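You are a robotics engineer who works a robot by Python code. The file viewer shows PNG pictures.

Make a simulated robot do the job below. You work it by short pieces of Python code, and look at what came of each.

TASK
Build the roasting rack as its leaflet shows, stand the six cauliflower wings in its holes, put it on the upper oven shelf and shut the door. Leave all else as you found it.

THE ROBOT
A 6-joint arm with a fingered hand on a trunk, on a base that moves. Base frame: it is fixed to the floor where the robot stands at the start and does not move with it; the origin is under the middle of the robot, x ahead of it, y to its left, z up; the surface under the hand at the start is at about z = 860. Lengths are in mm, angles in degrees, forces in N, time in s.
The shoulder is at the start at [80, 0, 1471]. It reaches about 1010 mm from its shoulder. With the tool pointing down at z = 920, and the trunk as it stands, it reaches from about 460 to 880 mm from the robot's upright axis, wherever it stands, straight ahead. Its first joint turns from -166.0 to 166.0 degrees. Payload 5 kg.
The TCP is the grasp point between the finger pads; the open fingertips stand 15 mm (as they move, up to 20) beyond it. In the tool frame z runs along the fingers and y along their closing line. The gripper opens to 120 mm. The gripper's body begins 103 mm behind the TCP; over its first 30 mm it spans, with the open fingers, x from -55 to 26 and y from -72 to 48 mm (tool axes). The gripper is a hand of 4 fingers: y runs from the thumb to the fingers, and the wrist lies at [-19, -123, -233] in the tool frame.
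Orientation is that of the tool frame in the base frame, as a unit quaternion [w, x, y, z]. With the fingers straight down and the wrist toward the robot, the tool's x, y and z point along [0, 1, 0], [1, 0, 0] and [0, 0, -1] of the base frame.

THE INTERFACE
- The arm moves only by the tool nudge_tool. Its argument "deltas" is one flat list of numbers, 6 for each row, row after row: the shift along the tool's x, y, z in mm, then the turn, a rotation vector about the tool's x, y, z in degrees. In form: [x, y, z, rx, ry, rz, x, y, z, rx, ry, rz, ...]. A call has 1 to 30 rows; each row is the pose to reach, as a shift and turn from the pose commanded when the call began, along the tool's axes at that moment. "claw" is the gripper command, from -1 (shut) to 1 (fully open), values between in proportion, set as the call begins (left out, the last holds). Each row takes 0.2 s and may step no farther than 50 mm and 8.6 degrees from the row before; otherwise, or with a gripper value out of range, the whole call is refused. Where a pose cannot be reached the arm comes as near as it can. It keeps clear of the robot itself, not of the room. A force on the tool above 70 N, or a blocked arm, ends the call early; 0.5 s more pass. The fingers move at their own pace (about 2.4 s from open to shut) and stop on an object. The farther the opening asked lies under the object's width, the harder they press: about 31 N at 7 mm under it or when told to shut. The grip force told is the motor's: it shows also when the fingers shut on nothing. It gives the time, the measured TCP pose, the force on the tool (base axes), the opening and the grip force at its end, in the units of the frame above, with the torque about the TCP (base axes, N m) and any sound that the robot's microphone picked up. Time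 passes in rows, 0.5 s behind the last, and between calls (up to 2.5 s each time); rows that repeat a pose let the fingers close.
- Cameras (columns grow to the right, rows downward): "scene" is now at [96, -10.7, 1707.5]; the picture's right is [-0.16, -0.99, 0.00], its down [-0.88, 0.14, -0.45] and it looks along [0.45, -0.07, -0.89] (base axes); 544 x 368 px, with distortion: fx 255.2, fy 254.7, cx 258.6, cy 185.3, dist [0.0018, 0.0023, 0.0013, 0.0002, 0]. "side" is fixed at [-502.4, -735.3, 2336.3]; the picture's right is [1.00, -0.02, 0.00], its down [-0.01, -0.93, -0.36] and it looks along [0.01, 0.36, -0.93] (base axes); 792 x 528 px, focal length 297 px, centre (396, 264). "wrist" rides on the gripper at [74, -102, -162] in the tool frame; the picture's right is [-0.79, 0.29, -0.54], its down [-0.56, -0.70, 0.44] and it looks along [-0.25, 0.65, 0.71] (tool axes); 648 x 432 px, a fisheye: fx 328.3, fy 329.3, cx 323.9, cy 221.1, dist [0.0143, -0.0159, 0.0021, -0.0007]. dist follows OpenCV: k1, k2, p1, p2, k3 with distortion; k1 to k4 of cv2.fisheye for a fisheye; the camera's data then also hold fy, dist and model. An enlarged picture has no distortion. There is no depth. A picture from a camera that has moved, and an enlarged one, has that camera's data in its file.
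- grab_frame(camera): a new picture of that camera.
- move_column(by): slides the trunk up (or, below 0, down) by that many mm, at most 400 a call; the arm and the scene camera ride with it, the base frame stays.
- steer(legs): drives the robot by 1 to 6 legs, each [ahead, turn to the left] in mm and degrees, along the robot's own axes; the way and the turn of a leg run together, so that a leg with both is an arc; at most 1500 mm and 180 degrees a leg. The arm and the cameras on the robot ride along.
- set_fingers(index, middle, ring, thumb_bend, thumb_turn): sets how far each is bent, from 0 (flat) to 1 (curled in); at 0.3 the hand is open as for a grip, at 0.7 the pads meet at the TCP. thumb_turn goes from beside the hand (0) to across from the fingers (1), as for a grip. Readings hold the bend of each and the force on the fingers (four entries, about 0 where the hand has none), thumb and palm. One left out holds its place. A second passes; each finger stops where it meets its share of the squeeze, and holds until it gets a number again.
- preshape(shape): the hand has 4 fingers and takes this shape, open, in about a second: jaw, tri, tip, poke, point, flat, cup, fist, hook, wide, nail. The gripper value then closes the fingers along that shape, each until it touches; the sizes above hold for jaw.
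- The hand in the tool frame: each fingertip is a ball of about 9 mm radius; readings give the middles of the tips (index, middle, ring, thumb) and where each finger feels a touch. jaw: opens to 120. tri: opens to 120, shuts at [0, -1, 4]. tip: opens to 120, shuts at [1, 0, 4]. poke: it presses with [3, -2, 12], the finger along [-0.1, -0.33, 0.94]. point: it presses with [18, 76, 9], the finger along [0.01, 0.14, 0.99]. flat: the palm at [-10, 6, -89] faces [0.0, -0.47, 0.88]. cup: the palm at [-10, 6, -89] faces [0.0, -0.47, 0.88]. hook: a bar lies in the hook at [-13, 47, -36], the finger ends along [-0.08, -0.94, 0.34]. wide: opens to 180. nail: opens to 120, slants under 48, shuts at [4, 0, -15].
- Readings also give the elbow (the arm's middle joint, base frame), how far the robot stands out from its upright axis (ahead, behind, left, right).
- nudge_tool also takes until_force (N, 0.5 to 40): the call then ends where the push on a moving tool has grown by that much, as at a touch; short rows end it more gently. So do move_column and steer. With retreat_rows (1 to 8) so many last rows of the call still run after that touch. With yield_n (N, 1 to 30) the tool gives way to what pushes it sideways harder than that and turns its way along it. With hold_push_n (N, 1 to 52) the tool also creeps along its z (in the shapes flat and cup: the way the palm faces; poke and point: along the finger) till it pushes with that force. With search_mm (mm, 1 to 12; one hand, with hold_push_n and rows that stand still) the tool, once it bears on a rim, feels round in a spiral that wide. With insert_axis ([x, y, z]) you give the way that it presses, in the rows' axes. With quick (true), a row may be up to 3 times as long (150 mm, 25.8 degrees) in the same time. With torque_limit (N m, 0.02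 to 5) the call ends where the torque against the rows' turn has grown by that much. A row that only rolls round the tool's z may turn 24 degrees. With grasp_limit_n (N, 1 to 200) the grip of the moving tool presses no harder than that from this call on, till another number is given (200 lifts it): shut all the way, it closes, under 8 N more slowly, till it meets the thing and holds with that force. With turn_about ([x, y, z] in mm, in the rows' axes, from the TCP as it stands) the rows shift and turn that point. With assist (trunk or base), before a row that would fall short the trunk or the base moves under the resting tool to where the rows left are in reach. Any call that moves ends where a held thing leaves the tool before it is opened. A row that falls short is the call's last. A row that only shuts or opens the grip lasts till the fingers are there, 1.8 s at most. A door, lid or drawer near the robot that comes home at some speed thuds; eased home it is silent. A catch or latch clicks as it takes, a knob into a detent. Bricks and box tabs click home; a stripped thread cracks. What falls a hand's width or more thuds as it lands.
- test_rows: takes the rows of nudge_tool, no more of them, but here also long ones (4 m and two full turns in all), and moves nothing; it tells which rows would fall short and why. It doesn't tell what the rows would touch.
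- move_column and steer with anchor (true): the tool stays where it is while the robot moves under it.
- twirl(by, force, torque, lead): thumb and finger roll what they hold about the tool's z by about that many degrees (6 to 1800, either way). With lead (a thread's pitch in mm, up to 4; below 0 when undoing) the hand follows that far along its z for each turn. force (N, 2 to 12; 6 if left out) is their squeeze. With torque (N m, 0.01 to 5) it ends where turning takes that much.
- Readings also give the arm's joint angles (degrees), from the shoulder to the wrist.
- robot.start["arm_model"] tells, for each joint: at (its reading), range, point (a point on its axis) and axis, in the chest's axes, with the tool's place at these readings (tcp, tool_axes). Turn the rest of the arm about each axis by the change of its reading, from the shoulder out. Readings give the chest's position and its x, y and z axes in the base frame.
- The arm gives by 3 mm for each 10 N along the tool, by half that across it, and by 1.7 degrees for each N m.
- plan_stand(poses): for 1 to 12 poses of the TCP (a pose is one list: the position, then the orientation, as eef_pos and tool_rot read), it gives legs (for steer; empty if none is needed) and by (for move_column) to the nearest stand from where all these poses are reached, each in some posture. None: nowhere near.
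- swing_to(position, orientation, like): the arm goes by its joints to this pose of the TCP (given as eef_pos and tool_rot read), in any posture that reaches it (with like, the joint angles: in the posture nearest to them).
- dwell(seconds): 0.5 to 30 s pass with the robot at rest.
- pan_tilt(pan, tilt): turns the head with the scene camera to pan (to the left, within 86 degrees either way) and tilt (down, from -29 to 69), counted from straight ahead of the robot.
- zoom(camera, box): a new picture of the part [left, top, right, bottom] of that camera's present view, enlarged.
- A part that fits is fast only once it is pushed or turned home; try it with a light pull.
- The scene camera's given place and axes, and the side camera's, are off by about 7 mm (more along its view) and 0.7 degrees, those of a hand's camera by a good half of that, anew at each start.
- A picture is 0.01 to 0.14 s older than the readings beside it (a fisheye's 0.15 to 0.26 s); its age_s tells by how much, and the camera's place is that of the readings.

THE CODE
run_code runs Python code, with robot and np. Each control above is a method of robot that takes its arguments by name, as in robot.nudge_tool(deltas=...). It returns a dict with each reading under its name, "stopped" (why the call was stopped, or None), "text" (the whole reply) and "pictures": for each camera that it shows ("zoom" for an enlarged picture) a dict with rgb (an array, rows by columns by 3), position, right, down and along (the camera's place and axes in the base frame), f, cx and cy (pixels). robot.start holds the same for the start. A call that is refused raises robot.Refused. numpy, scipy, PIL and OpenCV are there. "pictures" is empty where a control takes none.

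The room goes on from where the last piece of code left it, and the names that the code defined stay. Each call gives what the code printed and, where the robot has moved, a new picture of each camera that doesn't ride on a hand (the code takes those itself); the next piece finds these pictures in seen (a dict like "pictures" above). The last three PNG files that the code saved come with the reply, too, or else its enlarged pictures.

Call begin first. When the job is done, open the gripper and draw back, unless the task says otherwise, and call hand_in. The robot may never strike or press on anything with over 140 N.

Request:
begin()

```text
The code runs in /workdir/runs/start0.
t: 0.0
eef_pos: [594.8, -2.9, 1108.8]
tool_rot: [0.0, 0.707, 0.707, 0.001]
ft_force: [0.0, -0.2, 1.3]
wrist_torque: [0.02, 0.02, 0.01]
finger_gap: 119.9
grip_force: 0.0
shape: jaw
bend: [0.3, 0.3, 0.3, 0.3, 0.97]
finger forces: [0.0, 0.1, 0.0, 0.0, 0.0, 0.0]
fingertips: [[8.1, 68.5, 3.3], [-14.6, 68.0, 5.0], [-36.6, 68.9, 0.1], [0.1, -69.2, 1.4]]
joint angles: [3.2, 17.2, 0.0, 125.7, 2.0, -106.0, -2.0]
elbow: [238.1, -7.9, 1096.9]
trunk travel left (down, up): [-750.0, 90.0]
robot x, y, heading: [-2.7, 3.2, 0.0]
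stands out: [688.0, 296.0, 338.0, 338.0]
chest position: [-0.1, -0.1, 1471.3]
chest axes: [[1.0, 0.0, -0.0001], [0.0, 1.0, 0.0], [0.0001, 0.0, 1.0]]
head pan, tilt: [-9.2, 63.1]
at 0 s; pictures: scene, side
```

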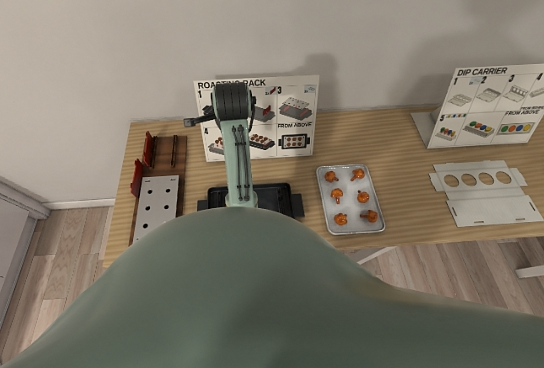

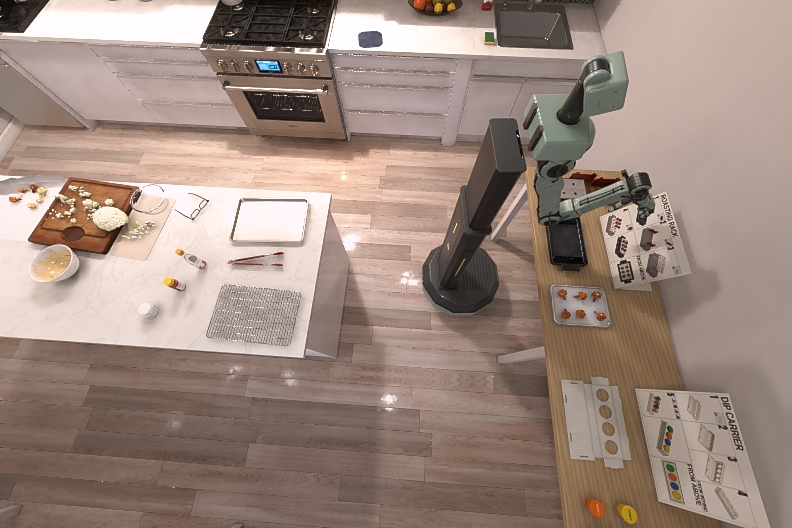

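```python
import json
from PIL import Image
print(robot.start.keys())
print(robot.start['arm_model'])
def save(p,name,scale=1):
    im=Image.fromarray(p['rgb'] if isinstance(p,dict) else p)
    if scale!=1: im=im.resize((int(im.width*scale),int(im.height*scale)),Image.LANCZOS)
    im.save(name)
r=robot.zoom(camera='side',box=[590,180,700,300]); save(r['pictures']['zoom'],'a.png')
print({k:v for k,v in r['pictures']['zoom'].items() if k!='rgb'}, r['pictures']['zoom']['rgb'].shape)
r=robot.zoom(camera='scene',box=[180,65,330,170]); save(r['pictures']['zoom'],'b.png')
r=robot.grab_frame(camera='wrist'); save(r['pictures']['wrist'],'c.png')
print({k:v for k,v in r['pictures']['wrist'].items() if k!='rgb'})
print(r.keys())
```

```text
dict_keys(['stopped', 'text', 't', 'eef_pos', 'tool_rot', 'ft_force', 'wrist_torque', 'finger_gap', 'grip_force', 'shape', 'bend', 'finger forces', 'fingertips', 'joint angles', 'elbow', 'trunk travel left (down, up)', 'robot x, y, heading', 'stands out', 'chest position', 'chest axes', 'head pan, tilt', 'pictures', 'arm_model'])
{'at': [3.22, 17.24, 0.0, 125.72, 2.01, -105.99, -2.03], 'range': [[-164.0, 164.0], [-66.0, 124.0], [0.0, 0.0], [2.0, 147.0], [-164.0, 164.0], [-115.0, 115.0], [-172.0, 172.0]], 'point': [[79.9, 0.0, 105.1], [79.9, 0.0, 0.1], [116.0, -2.0, -116.6], [237.3, -8.8, -377.3], [333.5, -14.2, -313.8], [472.5, -22.1, -129.3], [514.7, -22.1, -185.2]], 'axis': [[0.0001, 0.0, -1.0], [-0.0561, -0.9984, 0.0], [0.0, 0.0, 0.0], [-0.0561, -0.9984, 0.0], [0.6014, -0.0338, 0.7982], [-0.0281, -0.9994, -0.0211], [0.6019, 0.0, -0.7986]], 'slides': [False, False, False, False, False, False, False], 'tcp': [595.5, -2.6, -362.3], 'tool_axes': [[-0.0001, 1.0, -0.0001], [1.0, 0.0001, 0.0001], [0.0001, -0.0001, -1.0]]}
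{'position': array([-502.4, -735.3, 2336.3]), 'right': array([ 0.9999, -0.0157,  0.    ]), 'down': array([-0.0146, -0.931 , -0.3647]), 'along': array([ 0.0057,  0.3647, -0.9311]), 'f': 1305.0, 'cx': -699.6, 'cy': 369.6, 'age_s': 0.067} (528, 792, 3)
{'position': array([ 493.8,   70.4, 1269.6]), 'right': array([ 0.289 , -0.7887,  0.5426]), 'down': array([-0.7008, -0.5604, -0.4414]), 'along': array([ 0.6522, -0.2527, -0.7147]), 'f': 328.3, 'cx': 323.9, 'cy': 221.1, 'fy': 329.3, 'dist': array([ 0.0143, -0.0159,  0.0021, -0.0007]), 'model': 'fisheye', 'age_s': 0.197}
dict_keys(['stopped', 'text', 'taken', 'pictures'])
at 0 s; pictures: a.png, b.png, c.png
```

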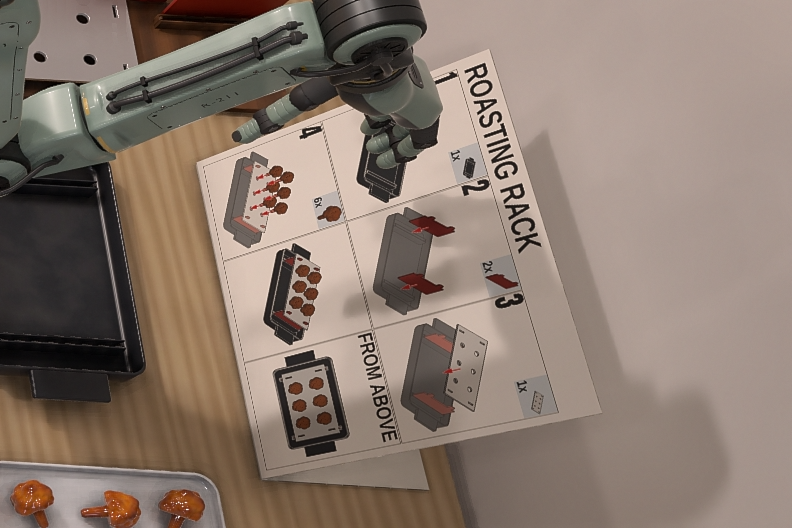

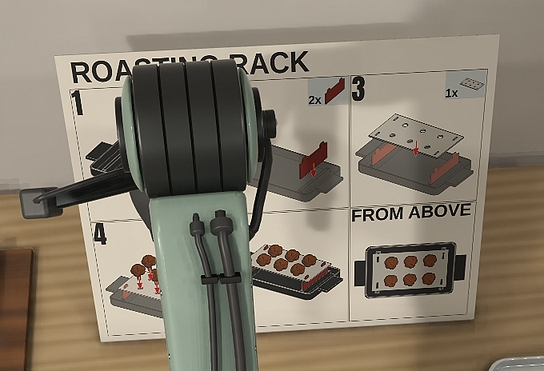

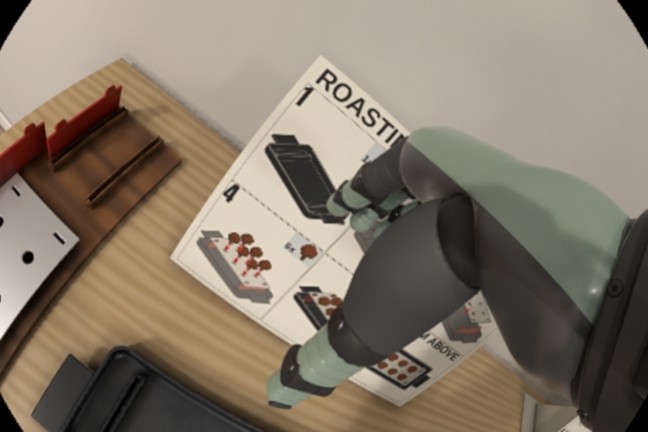

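```python
def zoom(cam,box,name=None,rot=0):
    r=robot.zoom(camera=cam,box=[float(b) for b in box]); p=r['pictures']['zoom']
    if name:
        im=Image.fromarray(p['rgb'])
        if rot: im=im.rotate(rot,expand=True)
        im.save(name)
    return p
p=zoom('side',[610,200,690,290],'a.png',90)
p=zoom('scene',[120,120,200,240],'b.png')
p=zoom('side',[520,160,640,280],'c.png',90)
```

```text
at 0 s; pictures: a.png, b.png, c.png
```

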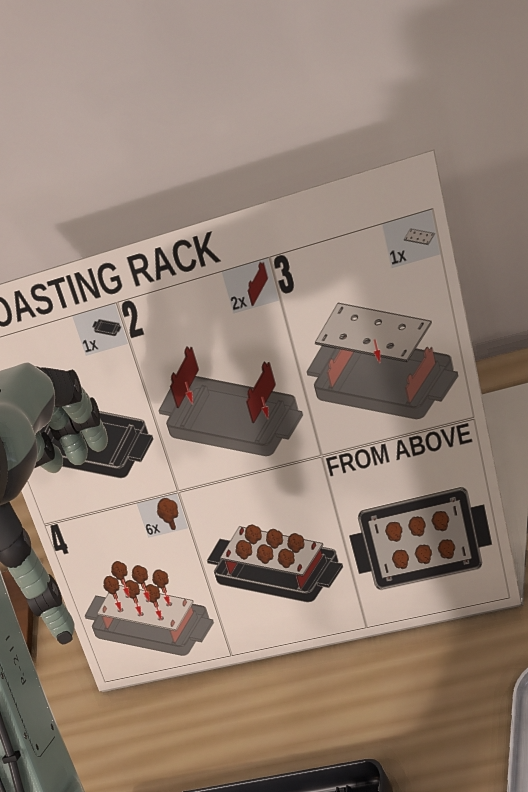

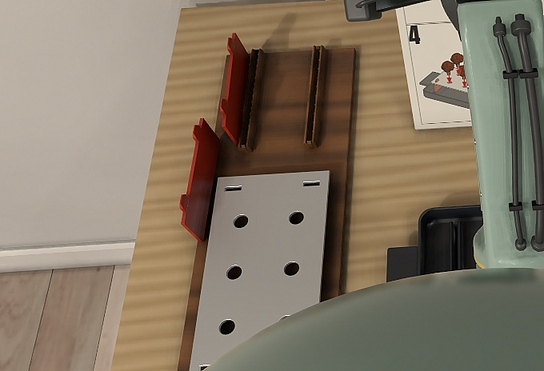

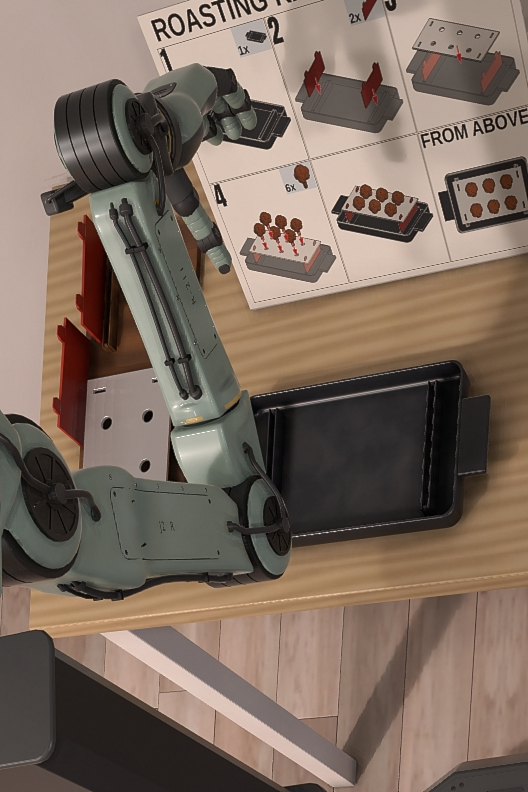

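```python
p=zoom('side',[190,20,370,150],'a.png')
p=zoom('scene',[305,155,400,240],'b.png')
p=zoom('side',[545,160,620,210],'c.png',0)
```

```text
at 0 s; pictures: a.png, b.png, c.png
```

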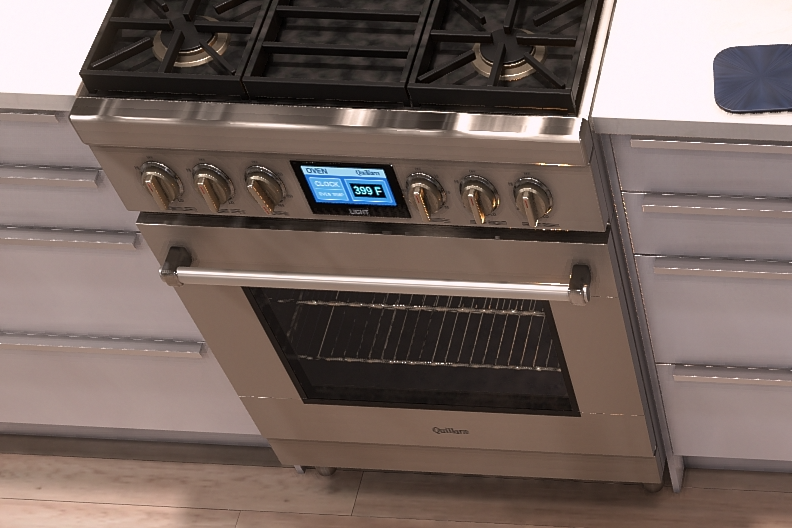

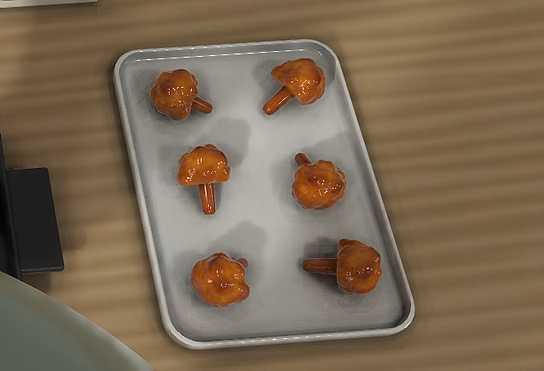

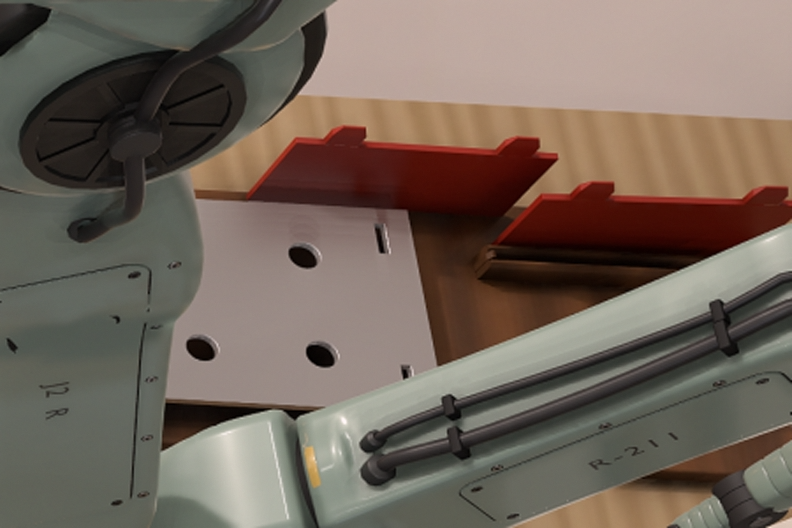

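```python
import cv2
from scipy.spatial.transform import Rotation as Rot, Slerp
from scipy.optimize import least_squares
np.set_printoptions(precision=2,suppress=True,linewidth=160)
def q2R(q): return Rot.from_quat([q[1],q[2],q[3],q[0]]).as_matrix()
def R2q(R):
    q=Rot.from_matrix(R).as_quat(); return [float(q[3]),float(q[0]),float(q[1]),float(q[2])]
def camR(p):
    M=np.array([p['right'],p['down'],p['along']],float).T
    U,S,Vt=np.linalg.svd(M); return U@Vt
def ray_c(p,uv):
    fx=p['f']; fy=p.get('fy',fx); K=np.array([[fx,0,p['cx']],[0,fy,p['cy']],[0,0,1.]])
    pts=np.array(uv,float).reshape(-1,1,2)
    if p.get('model')=='fisheye': n=cv2.fisheye.undistortPoints(pts,K,np.array(p['dist'],float))
    elif p.get('dist') is not None: n=cv2.undistortPoints(pts,K,np.array(p['dist'],float))
    else: n=cv2.undistortPoints(pts,K,None)
    n=n.reshape(-1,2); d=np.c_[n,np.ones(len(n))]; return d/np.linalg.norm(d,axis=1)[:,None]
def ray(p,uv): return ray_c(p,uv)@camR(p).T
def onz(p,uv,z):
    d=ray(p,uv); o=np.array(p['position'],float); t=(z-o[2])/d[:,2]; return (o+d*t[:,None]).squeeze()
def proj(p,X):
    X=np.array(X,float).reshape(-1,3); c=(X-np.array(p['position']))@camR(p)
    fx=p['f']; fy=p.get('fy',fx); K=np.array([[fx,0,p['cx']],[0,fy,p['cy']],[0,0,1.]])
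    if p.get('model')=='fisheye':
        uv,_=cv2.fisheye.projectPoints(c.reshape(-1,1,3),np.zeros(3),np.zeros(3),K,np.array(p['dist'],float))
    else:
        uv,_=cv2.projectPoints(c.reshape(-1,1,3),np.zeros(3),np.zeros(3),K,np.array(p['dist'],float) if p.get('dist') is not None else None)
    return uv.reshape(-1,2).squeeze()
def tri(obs):
    A=np.zeros((3,3)); b=np.zeros(3); L=[]
    for p,uv in obs:
        d=ray(p,uv)[0]; o=np.array(p['position'],float); M=np.eye(3)-np.outer(d,d); A+=M; b+=M@o; L.append((M,o))
    X=np.linalg.solve(A,b); return X,[float(np.round(np.linalg.norm(M@(X-o)),2)) for M,o in L]
S0=robot.start['pictures']['scene']; D0=robot.start['pictures']['side']
print({k:v for k,v in S0.items() if k!='rgb'})
for n,uv in dict(tableFL=(131,121),trayL=(208,188),trayR=(289,183),wingtray=[(316,167),(366,164),(385,230),(329,235)],plate=[(142,177),(179,175)],leaf=[(206,162),(312,155)],front=(500,238)).items():
    print(n,onz(S0,uv,860))
for n,uv in dict(tray=[(548,222),(580,220),(587,262),(552,265)],wt=[(551,285),(605,287),(611,327),(555,324)],tablef=[(530,200),(560,527)],leaf=[(599,216),(614,289)]).items():
    print(n,onz(D0,uv,860))
print('oven floor',onz(D0,[(257,137),(340,140)],0))
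print('oven top',onz(D0,[(202,44),(328,50)],920))
print('island',onz(D0,[(331,194),(303,357),(0,175)],920), onz(D0,[(349,262),(338,357)],0))
print('counter',onz(D0,[(330,54),(600,58)],920))
```

```text
{'position': array([  96. ,  -10.7, 1707.5]), 'right': array([-0.16, -0.99,  0.  ]), 'down': array([-0.88,  0.14, -0.45]), 'along': array([ 0.45, -0.07, -0.89]), 'f': 255.2, 'cx': 258.6, 'cy': 185.3, 'fy': 254.7, 'dist': array([0., 0., 0., 0., 0.]), 'model': 'radial', 'age_s': 0.024}
tableFL [913.04 408.63 860.  ]
trayL [539.41 107.   860.  ]
trayR [ 511.62 -193.58  860.  ]
wingtray [[ 563.19 -311.51  860.  ]
 [ 545.33 -506.87  860.  ]
 [ 281.99 -478.38  860.  ]
 [ 295.56 -284.69  860.  ]]
plate [[626.42 350.25 860.  ]
 [612.54 211.85 860.  ]]
leaf [[ 654.35  106.57  860.  ]
 [ 619.58 -310.38  860.  ]]
front [ 194.99 -847.97  860.  ]
tray [[ 370.81   84.67  860.  ]
 [ 555.01   94.68  860.  ]
 [ 530.43 -161.64  860.  ]
 [ 339.28 -175.89  860.  ]]
wt [[ 310.93 -287.04  860.  ]
 [ 588.81 -302.24  860.  ]
 [ 562.32 -507.61  860.  ]
 [ 289.1  -488.58  860.  ]]
tablef [[  295.3    231.94   860.  ]
 [  139.68 -1287.83   860.  ]]
leaf [[ 669.73  118.92  860.  ]
 [ 632.44 -313.71  860.  ]]
oven floor [[-1879.02  1588.14     0.  ]
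 [-1033.38  1535.69     0.  ]]
oven top [[-1869.11  1549.17   920.  ]
 [ -954.    1469.86   920.  ]]
island [[ -854.3    249.94   920.  ]
 [ -925.58  -630.07   920.  ]
 [-2786.08   410.94   920.  ]] [[-886.39  204.21    0.  ]
 [-936.81 -565.85    0.  ]]
counter [[-936.92 1427.09  920.  ]
 [ 967.74 1355.3   920.  ]]
at 0 s; pictures: none, as the robot has not moved
```

```python
AM=robot.start['arm_model']
JI=[0,1,3,4,5,6]
AT=np.array(AM['at'])[JI]; RNG=np.array(AM['range'])[JI]; PT=np.array(AM['point'])[JI]; AX=np.array(AM['axis'])[JI]; AX/=np.linalg.norm(AX,axis=1)[:,None]
T0p=np.array(AM['tcp']); T0R=np.array(AM['tool_axes']).T
def fk(q,full=False):
    R=np.eye(3); t=np.zeros(3); pts=[]
    for i in range(6):
        pts.append(R@PT[i]+t)
        Ri=Rot.from_rotvec(AX[i]*np.radians(q[i]-AT[i])).as_matrix()
        t=R@(PT[i]-Ri@PT[i])+t; R=R@Ri
    if full: return R@T0p+t,R@T0R,np.array(pts)
    return R@T0p+t,R@T0R
ST={}
def upd(r):
    global ST
    if 'eef_pos' in r: ST=r
    return r
upd(robot.start)
def P(): return np.array(ST['eef_pos'],float)
def RR(): return q2R(ST['tool_rot'])
def Q(): return np.array(ST['joint angles'])[JI]
def chest(): return np.array(ST['chest position'],float),np.array(ST['chest axes'],float).T
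def ik(p,R,q0=None,ch=None):
    cp,cR=ch if ch is not None else chest()
    pl=cR.T@(np.array(p)-cp); Rl=cR.T@R
    if q0 is None: q0=Q()
    def f(q):
        a,b=fk(q); return np.r_[a-pl,Rot.from_matrix(b@Rl.T).as_rotvec()*300]
    s=least_squares(f,np.clip(q0,RNG[:,0]+.01,RNG[:,1]-.01),bounds=(RNG[:,0],RNG[:,1]),max_nfev=60)
    return s.x,float(np.linalg.norm(s.fun))
def mkch(x,y,h,z): return np.array([x,y,z],float),Rz(h)
def Rz(a): return Rot.from_euler('z',a,degrees=True).as_matrix()
def Ry(a): return Rot.from_euler('y',a,degrees=True).as_matrix()
def Rx(a): return Rot.from_euler('x',a,degrees=True).as_matrix()
RD=np.array([[0,1,0],[1,0,0],[0,0,-1.]]).T
def show(r=None):
    r=r or ST
    print('t',r['t'],'pos',np.array(r['eef_pos']),'F',np.array(r['ft_force']),'T',np.array(r['wrist_torque']),'gap',r['finger_gap'],'grip',r['grip_force'],'q',np.array(r['joint angles'])[JI],'stopped',r['stopped'], {k:r[k] for k in r if 'sound' in k or 'heard' in k})
CMD=[P(),RR()]
def sync(): CMD[0]=P(); CMD[1]=RR()
def rows_for(poses,base=None):
    p0,R0=base or CMD; out=[]
    for p,R in poses:
        out+=list(R0.T@(np.array(p)-p0))+list(np.degrees(Rot.from_matrix(R0.T@R).as_rotvec()))
    return [float(x) for x in out]
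def interp(pa,Ra,pb,Rb,step=30,ang=6):
    rv=Rot.from_matrix(Ra.T@Rb).as_rotvec()
    n=int(max(1,np.ceil(np.linalg.norm(pb-pa)/step),np.ceil(np.degrees(np.linalg.norm(rv))/ang)))
    return [(pa+(pb-pa)*k/n,Ra@Rot.from_rotvec(rv*k/n).as_matrix()) for k in range(1,n+1)]
def run_poses(poses,quiet=False,**kw):
    r=None
    for i in range(0,len(poses),30):
        ch=poses[i:i+30]
        r=upd(robot.nudge_tool(deltas=rows_for(ch),**kw))
        if r['stopped'] or 'yield_n' in kw or 'hold_push_n' in kw:
            sync()
            if r['stopped']: break
        else: CMD[0],CMD[1]=np.array(ch[-1][0],float),ch[-1][1]
    if not quiet: show(r)
    return r
def go(p=None,R=None,step=30,ang=6,hold=0,check=True,quiet=False,**kw):
    p=CMD[0] if p is None else np.array(p,float); R=CMD[1] if R is None else R
    poses=interp(CMD[0],CMD[1],p,R,step,ang)
    if check:
        q=Q()
        for pp,RRr in poses[::max(1,len(poses)//6)]+[poses[-1]]:
            q,e=ik(pp,RRr,q)
            if e>3: raise Exception('unreachable %s err %.1f q %s'%(pp,e,q))
    poses+= [poses[-1]]*hold
    r=run_poses(poses,quiet=quiet,**kw)
    if not r['stopped'] and np.linalg.norm(P()-p)>5 and not quiet: print('OFF by',P()-p)
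    return r
def rel(d,**kw): return go(CMD[0]+np.array(d,float),**kw)
def grab(cam='wrist',name=None,scale=1):
    p=robot.grab_frame(camera=cam)['pictures'][cam]
    if name: save(p,name,scale)
    return p
print(ik(P(),RR()))
for pos in ([560,300,1150],[500,250,1100],[650,330,950],[450,0,950],[380,0,950]):
    print(pos,ik(pos,RD))
r=go([520,280,1130],RD)
print(r['text']); print(r['pictures'].keys())
W1=grab('wrist','a.png',1.5)
```

```text
(array([   3.31,   17.11,  125.85,    2.14, -105.92,   -2.01]), 2.5952602534327903e-13)
[560, 300, 1150] (array([ -38.15,   27.88,  116.43,  -23.62, -111.86,   22.85]), 1.5621915151550674e-13)
[500, 250, 1100] (array([ -37.8 ,   14.42,  128.13,  -23.14, -110.18,   23.39]), 2.451334563211553e-13)
[650, 330, 950] (array([-34.78,  25.21,  81.99, -20.69, -76.34,  34.11]), 3.964800935833442e-11)
[450, 0, 950] (array([  4.48, -15.93, 131.85,   2.74, -79.01,  -4.11]), 3.432398310590208e-13)
[380, 0, 950] (array([  6.24, -27.13, 139.16,   3.87, -75.22,  -5.98]), 1.4613616626474275e-13)
t 2.6 pos [ 522.6  280.2 1130.2] F [-0.3 -0.6  0.1] T [ 0.03 -0.02  0.05] gap 119.4 grip 0.0 q [ -39.2   21.6  123.4  -24.5 -112.8   23.1] stopped None {}
t: 2.6
eef_pos: [522.6, 280.2, 1130.2]
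tool_rot: [0.001, 0.707, 0.707, 0.0]
ft_force: [-0.3, -0.6, 0.1]
wrist_torque: [0.03, -0.02, 0.05]
finger_gap: 119.4
grip_force: 0.0
shape: jaw
bend: [0.3, 0.3, 0.3, 0.3, 0.97]
finger forces: [0.0, 0.1, 0.1, 0.0, 0.0, 0.0]
fingertips: [[8.1, 68.5, 3.3], [-14.6, 68.0, 5.0], [-36.6, 68.9, 0.1], [0.1, -69.2, 1.4]]
joint angles: [-39.2, 21.6, 0.0, 123.4, -24.5, -112.8, 23.1]
elbow: [224.8, 118.6, 1107.1]
joints allow a turn about the tool's z of: [10.0, -80.0]
trunk travel left (down, up): [-750.0, 90.0]
robot x, y, heading: [-2.7, 3.2, 0.0]
stands out: [615.0, 296.0, 371.0, 338.0]
chest position: [0.0, -0.5, 1471.3]
chest axes: [[1.0, 0.0, -0.0001], [0.0, 1.0, 0.0003], [0.0001, -0.0003, 1.0]]
head pan, tilt: [-9.2, 63.1]
dict_keys([])
at 3 s; pictures: scene, side, a.png
```

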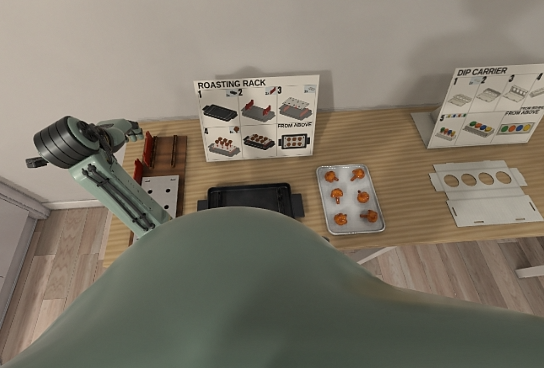

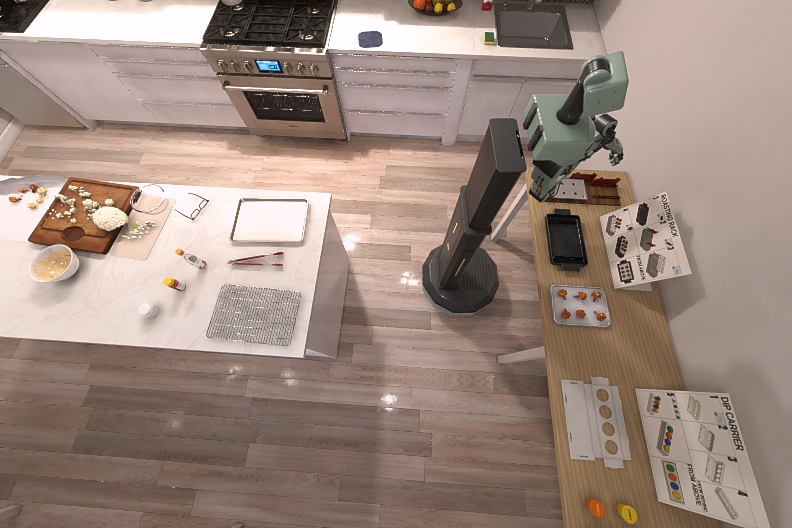

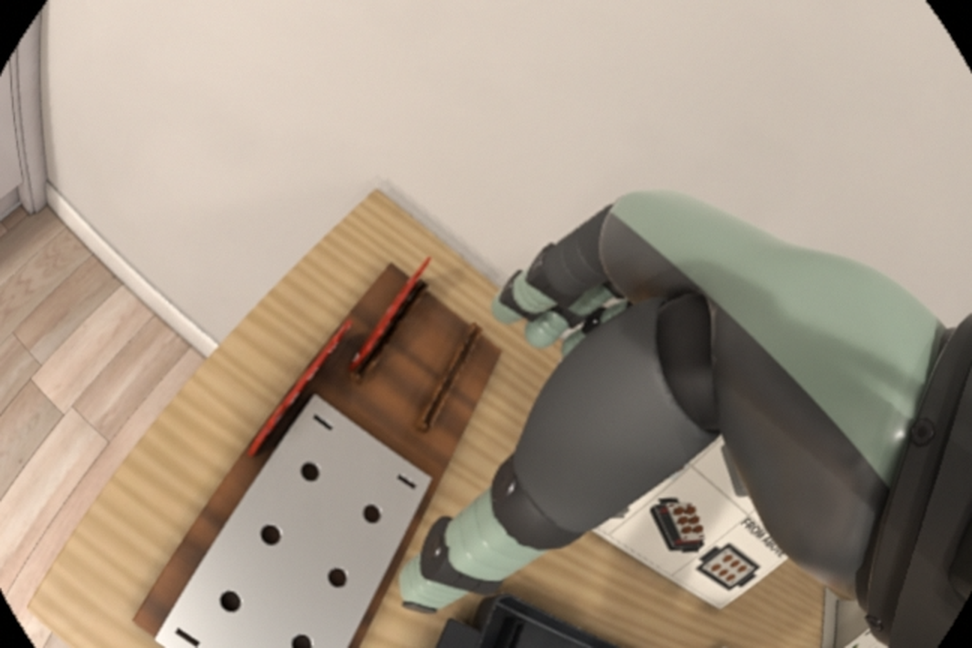

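```python
Z1=zoom('wrist',[150,160,350,310],'a.png')
Z2=zoom('side',[552,165,627,215],'b.png')
Z3=zoom('scene',[122,122,197,200],'c.png')
```

```text
at 3 s; pictures: a.png, b.png, c.png
```

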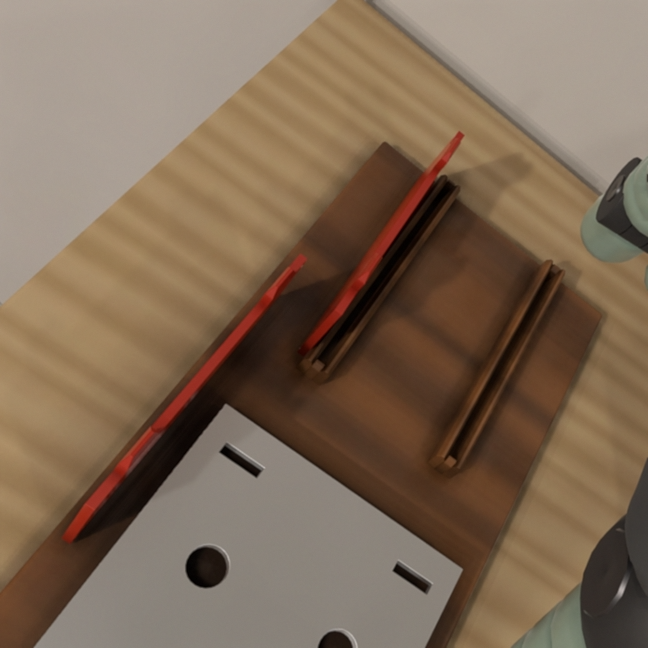

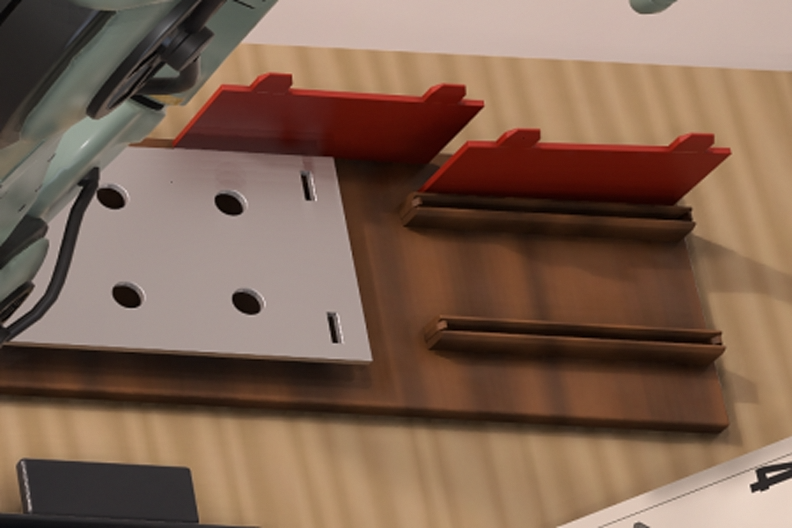

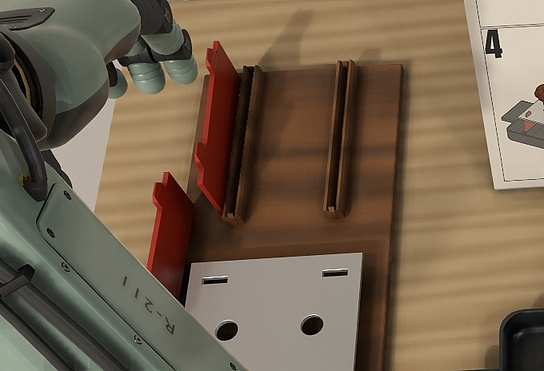

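```python
Z=zoom('scene',[192,74,322,162],'a.png')
Z=zoom('scene',[232,85,320,125],'b.png')
Z=zoom('scene',[232,120,320,162],'c.png')
```

```text
at 3 s; pictures: a.png, b.png, c.png
```

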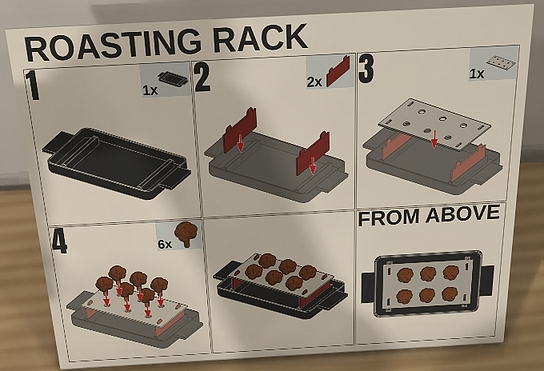

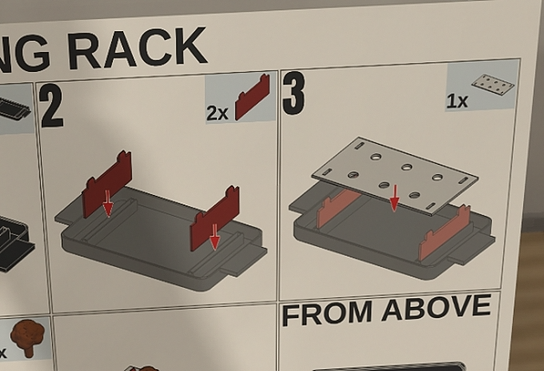

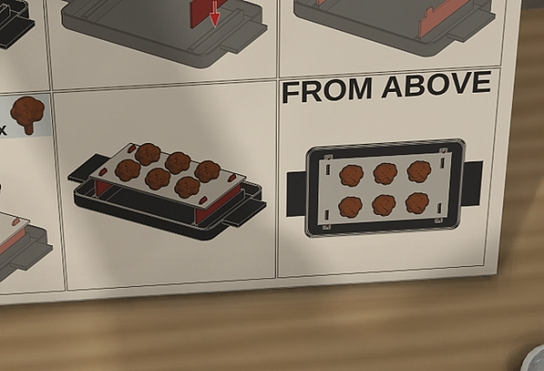

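```python
def Rdn(yaw): return Rz(yaw)@RD   # yaw = direction of tool y (thumb->fingers)
def ikbest(p,R,ch):
    best=None
    for q0 in ([0,10,110,0,-90,0],[0,10,110,50,-90,-60],[0,10,110,-50,-90,60]):
        q,e=ik(p,R,np.array(q0,float),ch)
        if best is None or e<best[1]-.1: best=(q,e)
    return best
for bx,by in [(0,0),(-100,0),(-100,-100)]:
    ch=mkch(bx,by,0,1555)
    print('base',bx,by)
    for n,p,y in [('supA',[730,330,915],86),('supB',[590,360,915],86),('supAhi',[730,330,1020],86),('slotL',[450,60,915],86),('slotLhi',[450,60,1020],86),('slotR',[440,-140,915],86),('slotRhi',[440,-140,1020],86),('slotR-',[440,-140,915],-94),('plate',[500,280,890],86),('plateT',[445,-40,930],-4)]:
        print(' ',n,*ikbest(p,Rdn(y),ch))
r=upd(robot.move_column(by=82)); show(); sync(); print(r['text'])
```

```text
base 0 0
  supA [-17.87  53.38  11.93  41.65 -52.95 -89.54] 42.21180393216797
  supB [-24.37  30.16  53.76  34.73 -68.35 -70.28] 5.9538056037400825e-12
  supAhi [-17.35  60.94  11.93  38.74 -63.21 -83.62] 3.3482213019485045
  slotL [  9.54   0.77  95.65  37.27 -98.45 -90.54] 1.1943015760365599e-12
  slotLhi [   9.54    3.    110.94   40.29 -112.16  -79.19] 2.1506402451298958e-13
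  slotR [  35.44   10.68   83.45   33.56 -111.76 -113.63] 1.22192290365315e-12
  slotRhi [  34.04    8.52   98.99   37.62 -115.   -103.27] 53.77314247504547
  slotR- [  2.62  -4.38 101.18 -37.25 -96.25  86.99] 2.8083685612208503e-13
  plate [-19.9   11.44  78.23  34.61 -75.62 -70.7 ] 3.3562268234293063e-13
  plateT [ 11.91 -18.95 116.38   5.44 -60.8   -9.  ] 5.789737301224874e-13
base -100 0
  supA [-16.38  55.53  11.93  41.18 -48.61 -90.39] 110.7664526963316
  supB [-21.14  52.65  11.93  41.8  -52.53 -87.08] 22.84159121513419
  supAhi [-15.83  62.53  11.93  38.53 -57.48 -85.06] 73.5702800748838
  slotL [  7.58  15.18  77.26  37.02 -94.1  -91.4 ] 4.937020112158716e-13
  slotLhi [   7.58   16.39   93.22   39.07 -107.67  -80.64] 3.1333356469757375e-13
  slotR [  29.28   24.11   63.77   33.97 -103.14 -111.89] 1.708088358909023e-13
  slotRhi [  29.07   23.88   80.42   37.66 -115.   -101.26] 13.14256920633236
  slotR- [  2.04   9.83  84.57 -37.12 -94.68  88.91] 2.1767326612041468e-13
  plate [-16.37  27.64  53.72  36.65 -70.91 -78.74] 4.2641715195339043e-13
  plateT [  8.48  -4.98 104.3    3.04 -62.44  -4.99] 1.8638293374037149e-13
base -100 -100
  supA [-23.4   56.06  11.93  40.81 -42.97 -84.53] 136.07638598384528
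  supB [-29.15  53.63  11.93  40.75 -45.56 -79.93] 53.08159699154781
  supAhi [-22.85  62.84  11.93  37.83 -51.21 -79.23] 98.59185018155279
  slotL [ -4.28  14.74  77.88  36.6  -87.13 -81.81] 1.5566102599294306e-13
  slotLhi [  -4.28   15.99   93.8    37.33 -100.89  -71.48] 3.584218212975669e-11
  slotR [  19.2    17.28   74.23   36.17 -100.3  -101.35] 2.1299445514498957e-12
  slotRhi [  19.2    18.27   90.46   39.45 -113.95  -90.33] 8.32190021620542e-12
  slotR- [ -10.59   10.93   83.1   -36.54 -101.97   99.31] 4.026893984374407e-13
  plate [-25.74  36.16  38.7   37.02 -60.21 -74.96] 2.6012107806125053e-12
  plateT [ -8.2   -5.02 104.34  -8.2  -63.18  13.51] 2.566075394238343e-13
t 4.2 pos [ 523.5  279.  1211. ] F [-0.4  0.  -0.2] T [ 0.02 -0.03 -0.01] gap 119.4 grip 0.1 q [ -39.2   21.8  123.6  -24.4 -113.    23. ] stopped None {}
t: 4.2
eef_pos: [523.5, 279.0, 1211.0]
tool_rot: [0.0, 0.707, 0.707, 0.001]
ft_force: [-0.4, 0.0, -0.2]
wrist_torque: [0.02, -0.03, -0.01]
finger_gap: 119.4
grip_force: 0.1
shape: jaw
bend: [0.3, 0.3, 0.3, 0.3, 0.97]
finger forces: [0.0, 0.1, 0.0, 0.0, 0.1, 0.1]
fingertips: [[8.1, 68.5, 3.3], [-14.6, 68.0, 5.0], [-36.6, 68.9, 0.1], [0.1, -69.2, 1.4]]
joint angles: [-39.2, 21.8, 0.0, 123.6, -24.4, -113.0, 23.0]
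elbow: [225.4, 116.4, 1186.1]
trunk travel left (down, up): [-832.0, 8.0]
robot x, y, heading: [-2.7, 3.2, 0.0]
stands out: [615.0, 296.0, 371.0, 338.0]
chest position: [0.1, 0.7, 1551.7]
chest axes: [[1.0, 0.0, -0.0002], [0.0, 1.0, -0.0002], [0.0002, 0.0002, 1.0]]
head pan, tilt: [-9.2, 63.1]
at 4 s; pictures: scene, side
```

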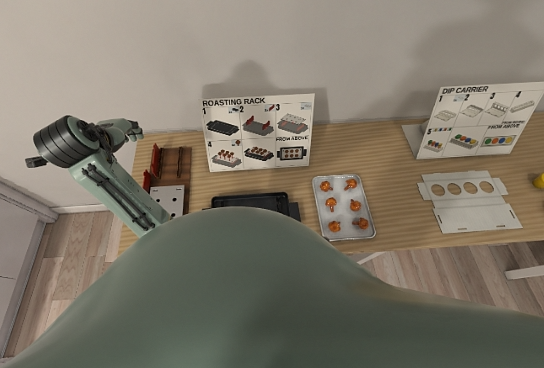

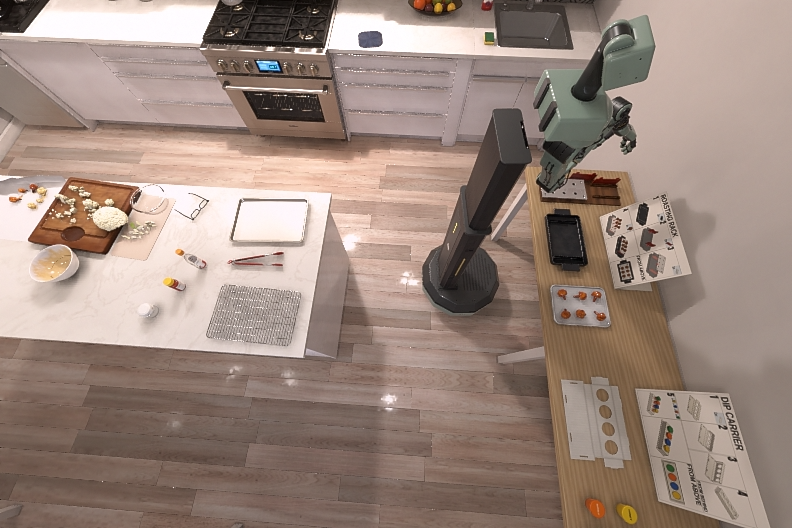

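```python
Z2h=[(230,202),(248,300),(113,197),(128,294)]
w=np.array([(310,471),(371,513),(270,535),(337,577),(230,601),(302,642)])/1.5
for i in range(4): print(tri([(W1,w[i]),(Z2,Z2h[i])]))
H0=onz(W1,w,890); print(H0)
def tagz(p):
    p=dict(p); p['tp']=P(); p['tR']=RR(); return p
def zat(X,half=30,cam='wrist',base=None,name=None):
    b=base or grab(cam)
    uv=proj(b,X).reshape(-1,2); Hh,Ww=b['rgb'].shape[:2]
    lo=uv.min(0)-half; hi=uv.max(0)+half
    box=[max(0,lo[0]),max(0,lo[1]),min(Ww,hi[0]),min(Hh,hi[1])]
    return tagz(zoom(cam,box,name))
VIEWS=[]
def view(name=None):
    b=tagz(grab('wrist')); z=zat(H0,22,base=b); VIEWS.append((b,z))
    if name: save(np.hstack([cv2.resize(b['rgb'],(int(648*z['rgb'].shape[0]/432),z['rgb'].shape[0])),z['rgb']]),name)
    return b,z
go([450,220,1090],Rdn(0),hold=2)
b,z=view('a.png')
print({k:v for k,v in z.items() if k!='rgb'})
print(z['tR'].T@(z['position']-z['tp']))
go([540,250,1090],Rdn(60),hold=2)
b,z=view('b.png')
print(z['tR'].T@(z['position']-z['tp']))
```

```text
(array([545.28, 308.26, 902.2 ]), [0.86, 0.86])
(array([541.75, 246.55, 899.25]), [1.27, 1.27])
(array([482.43, 312.82, 901.86]), [0.45, 0.45])
(array([478.57, 251.18, 899.42]), [0.13, 0.13])
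[[548.32 307.25 890.  ]
 [543.33 244.65 890.  ]
 [483.89 311.84 890.  ]
 [479.82 248.79 890.  ]
 [421.12 316.51 890.  ]
 [418.   253.36 890.  ]]
t 6.0 pos [ 447.9  221.3 1090.7] F [ 0.4 -1.3  0.2] T [0.02 0.02 0.01] gap 119.4 grip 0.1 q [-39.4  -1.6 130.  -22.7 -97.5  30.1] stopped None {}
{'position': array([ 346.9,  294.9, 1252.2]), 'right': array([ 0.29, -0.79,  0.54]), 'down': array([-0.7 , -0.56, -0.44]), 'along': array([ 0.65, -0.25, -0.71]), 'f': 1078.4, 'cx': 838.9, 'cy': 43.7, 'age_s': 0.197, 'tp': array([ 447.9,  221.3, 1090.7]), 'tR': array([[-0.,  1.,  0.],
       [ 1., -0.,  0.],
       [ 0.,  0., -1.]])}
[  73.83 -100.77 -161.54]
t 8.6 pos [ 537.6  250.4 1091.8] F [ 0.  -0.1 -0.5] T [0.05 0.02 0.  ] gap 119.4 grip 0.2 q [-17.9  13.6 110.8  23.8 -94.9 -33.6] stopped None {}
[  73.11 -101.73 -160.35]
at 9 s; pictures: scene, side, a.png, b.png
```

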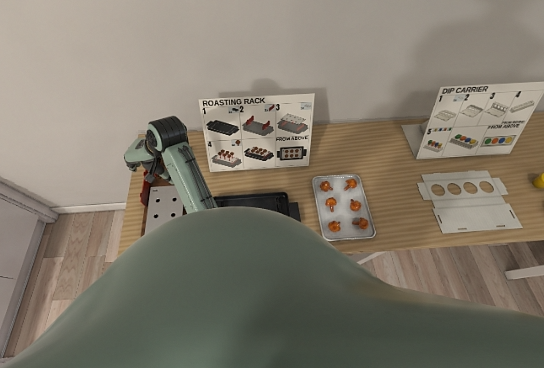

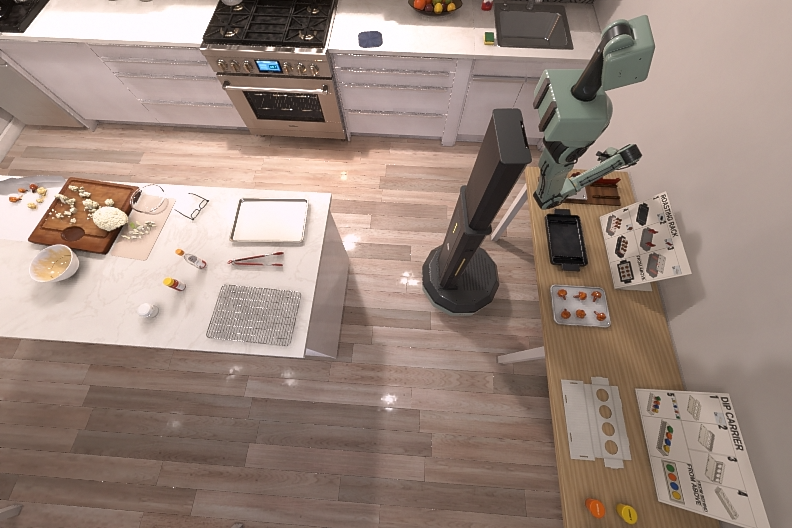

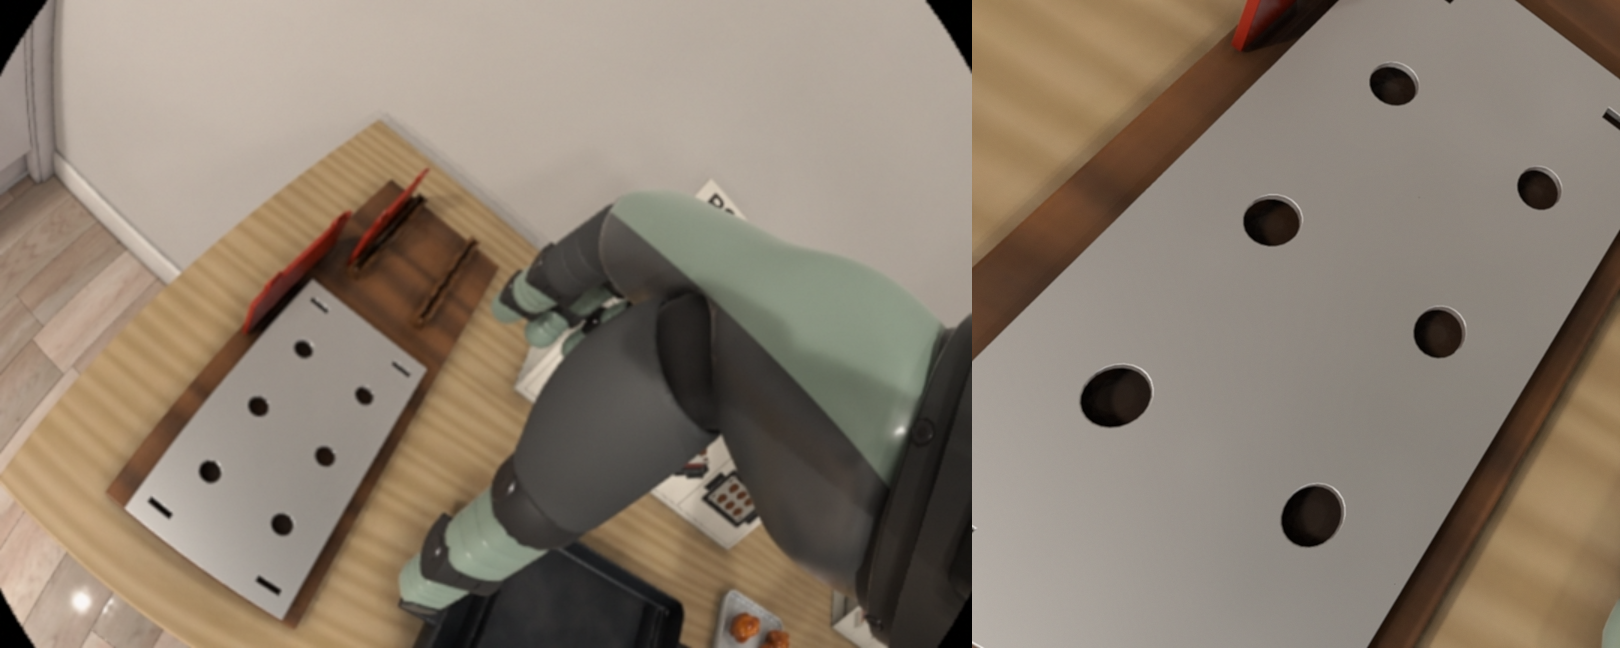

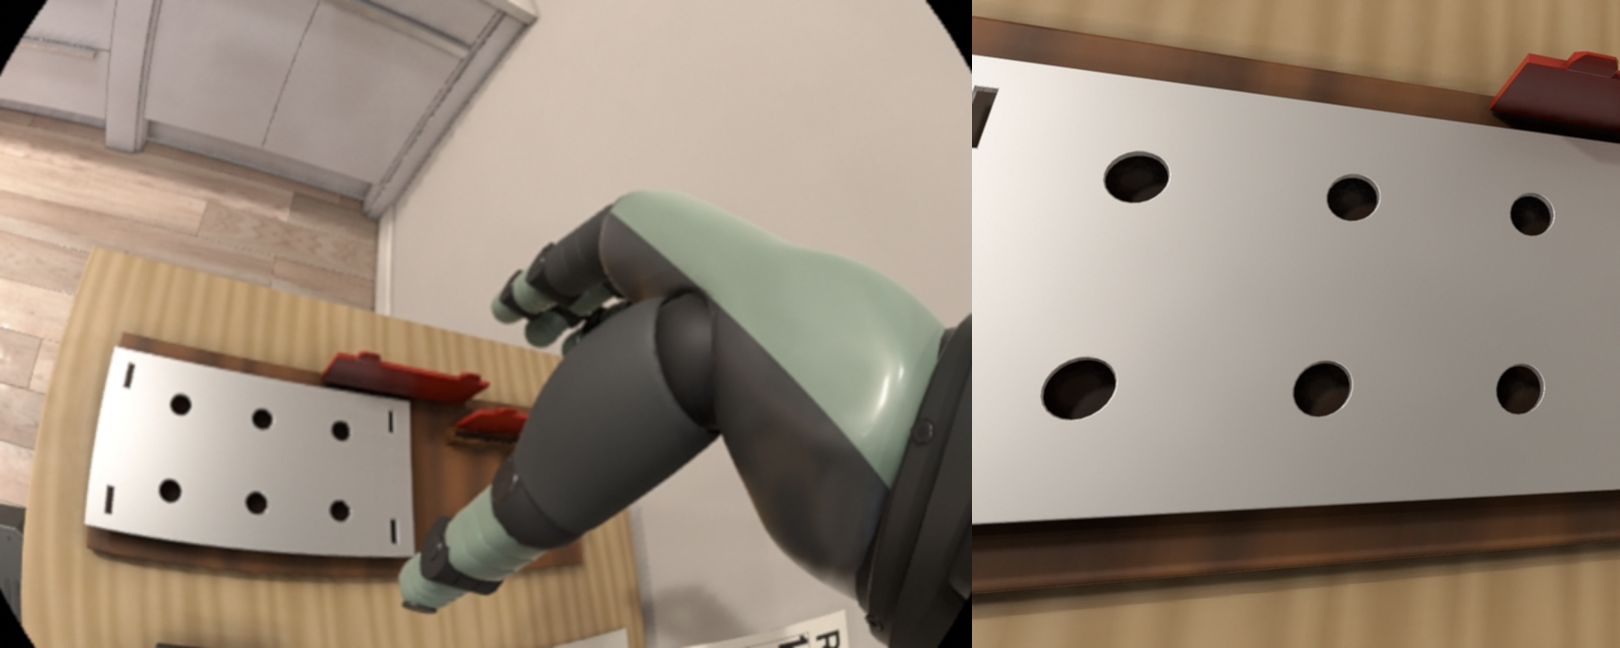

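```python
for pos,R in [([600,290,1080],Rdn(90)),([530,300,1040],Rdn(60)),([500,250,1040],Rdn(25)),([470,200,1070],Rdn(-30)),([430,230,1050],Rdn(0)@Rx(-20)),([470,270,1060],Rdn(30)@Rx(15))]:
    try:
        go(pos,R,hold=2); b,z=view()
    except Exception as e: print(e)
ims=[cv2.resize(z['rgb'],(400,400)) for b,z in VIEWS]
while len(ims)%4: ims.append(ims[0]*0)
save(np.vstack([np.hstack(ims[i:i+4]) for i in range(0,len(ims),4)]),'a.png')
for b,z in VIEWS: print(z['tR'].T@(z['position']-z['tp']), z['position']-b['position'], z['rgb'].shape)
```

```text
t 10.4 pos [ 597.5  288.4 1081.5] F [ 0.3  0.6 -0.6] T [ 0.02 -0.01  0.02] gap 119.4 grip 0.0 q [-17.3  29.9  83.2  35.4 -99.  -62.7] stopped None {}
t 12.0 pos [ 530.3  298.8 1041.4] F [-0.3  0.4 -1. ] T [ 0.03  0.04 -0.02] gap 119.4 grip 0.1 q [-24.4  12.  104.   20.6 -85.1 -31.7] stopped None {}
t 13.7 pos [ 498.5  249.8 1041.3] F [ 0.2 -0.4  0.7] T [-0.01  0.02  0.  ] gap 119.4 grip 0.0 q [-29.7   1.2 117.5  -2.9 -82.    4. ] stopped None {}
t 16.2 pos [ 467.7  200.8 1072. ] F [ 0.1 -0.4  0.4] T [ 0.01 -0.02 -0.01] gap 119.4 grip 0.2 q [ -42.1    3.2  120.6  -36.8 -106.8   55.9] stopped None {}
t 17.9 pos [ 426.8  230.1 1051.9] F [-0.6 -0.2 -0.1] T [-0.01 -0.01  0.01] gap 119.4 grip 0.0 q [-54.  -15.6 125.8 -44.7 -74.1  51.8] stopped None {}
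t 20.3 pos [ 468.1  270.3 1060.8] F [ 0.7  0.5 -0.2] T [0.02 0.01 0.01] gap 119.4 grip 0.2 q [ -32.9   10.5  113.9   -1.3 -102.7    2.5] stopped None {}
[  73.83 -100.77 -161.54] [0. 0. 0.] (648, 648, 3)
[  73.11 -101.73 -160.35] [0. 0. 0.] (648, 648, 3)
[  73.38 -102.23 -162.45] [0. 0. 0.] (648, 648, 3)
[  73.22 -101.37 -161.96] [0. 0. 0.] (648, 648, 3)
[  72.97 -102.28 -161.34] [0. 0. 0.] (648, 648, 3)
[  72.71 -100.23 -160.55] [0. 0. 0.] (648, 648, 3)
[  73.74  -99.89 -161.53] [0. 0. 0.] (648, 648, 3)
[  73.34 -100.83 -162.45] [0. 0. 0.] (648, 648, 3)
at 20 s; pictures: scene, side, a.png
```

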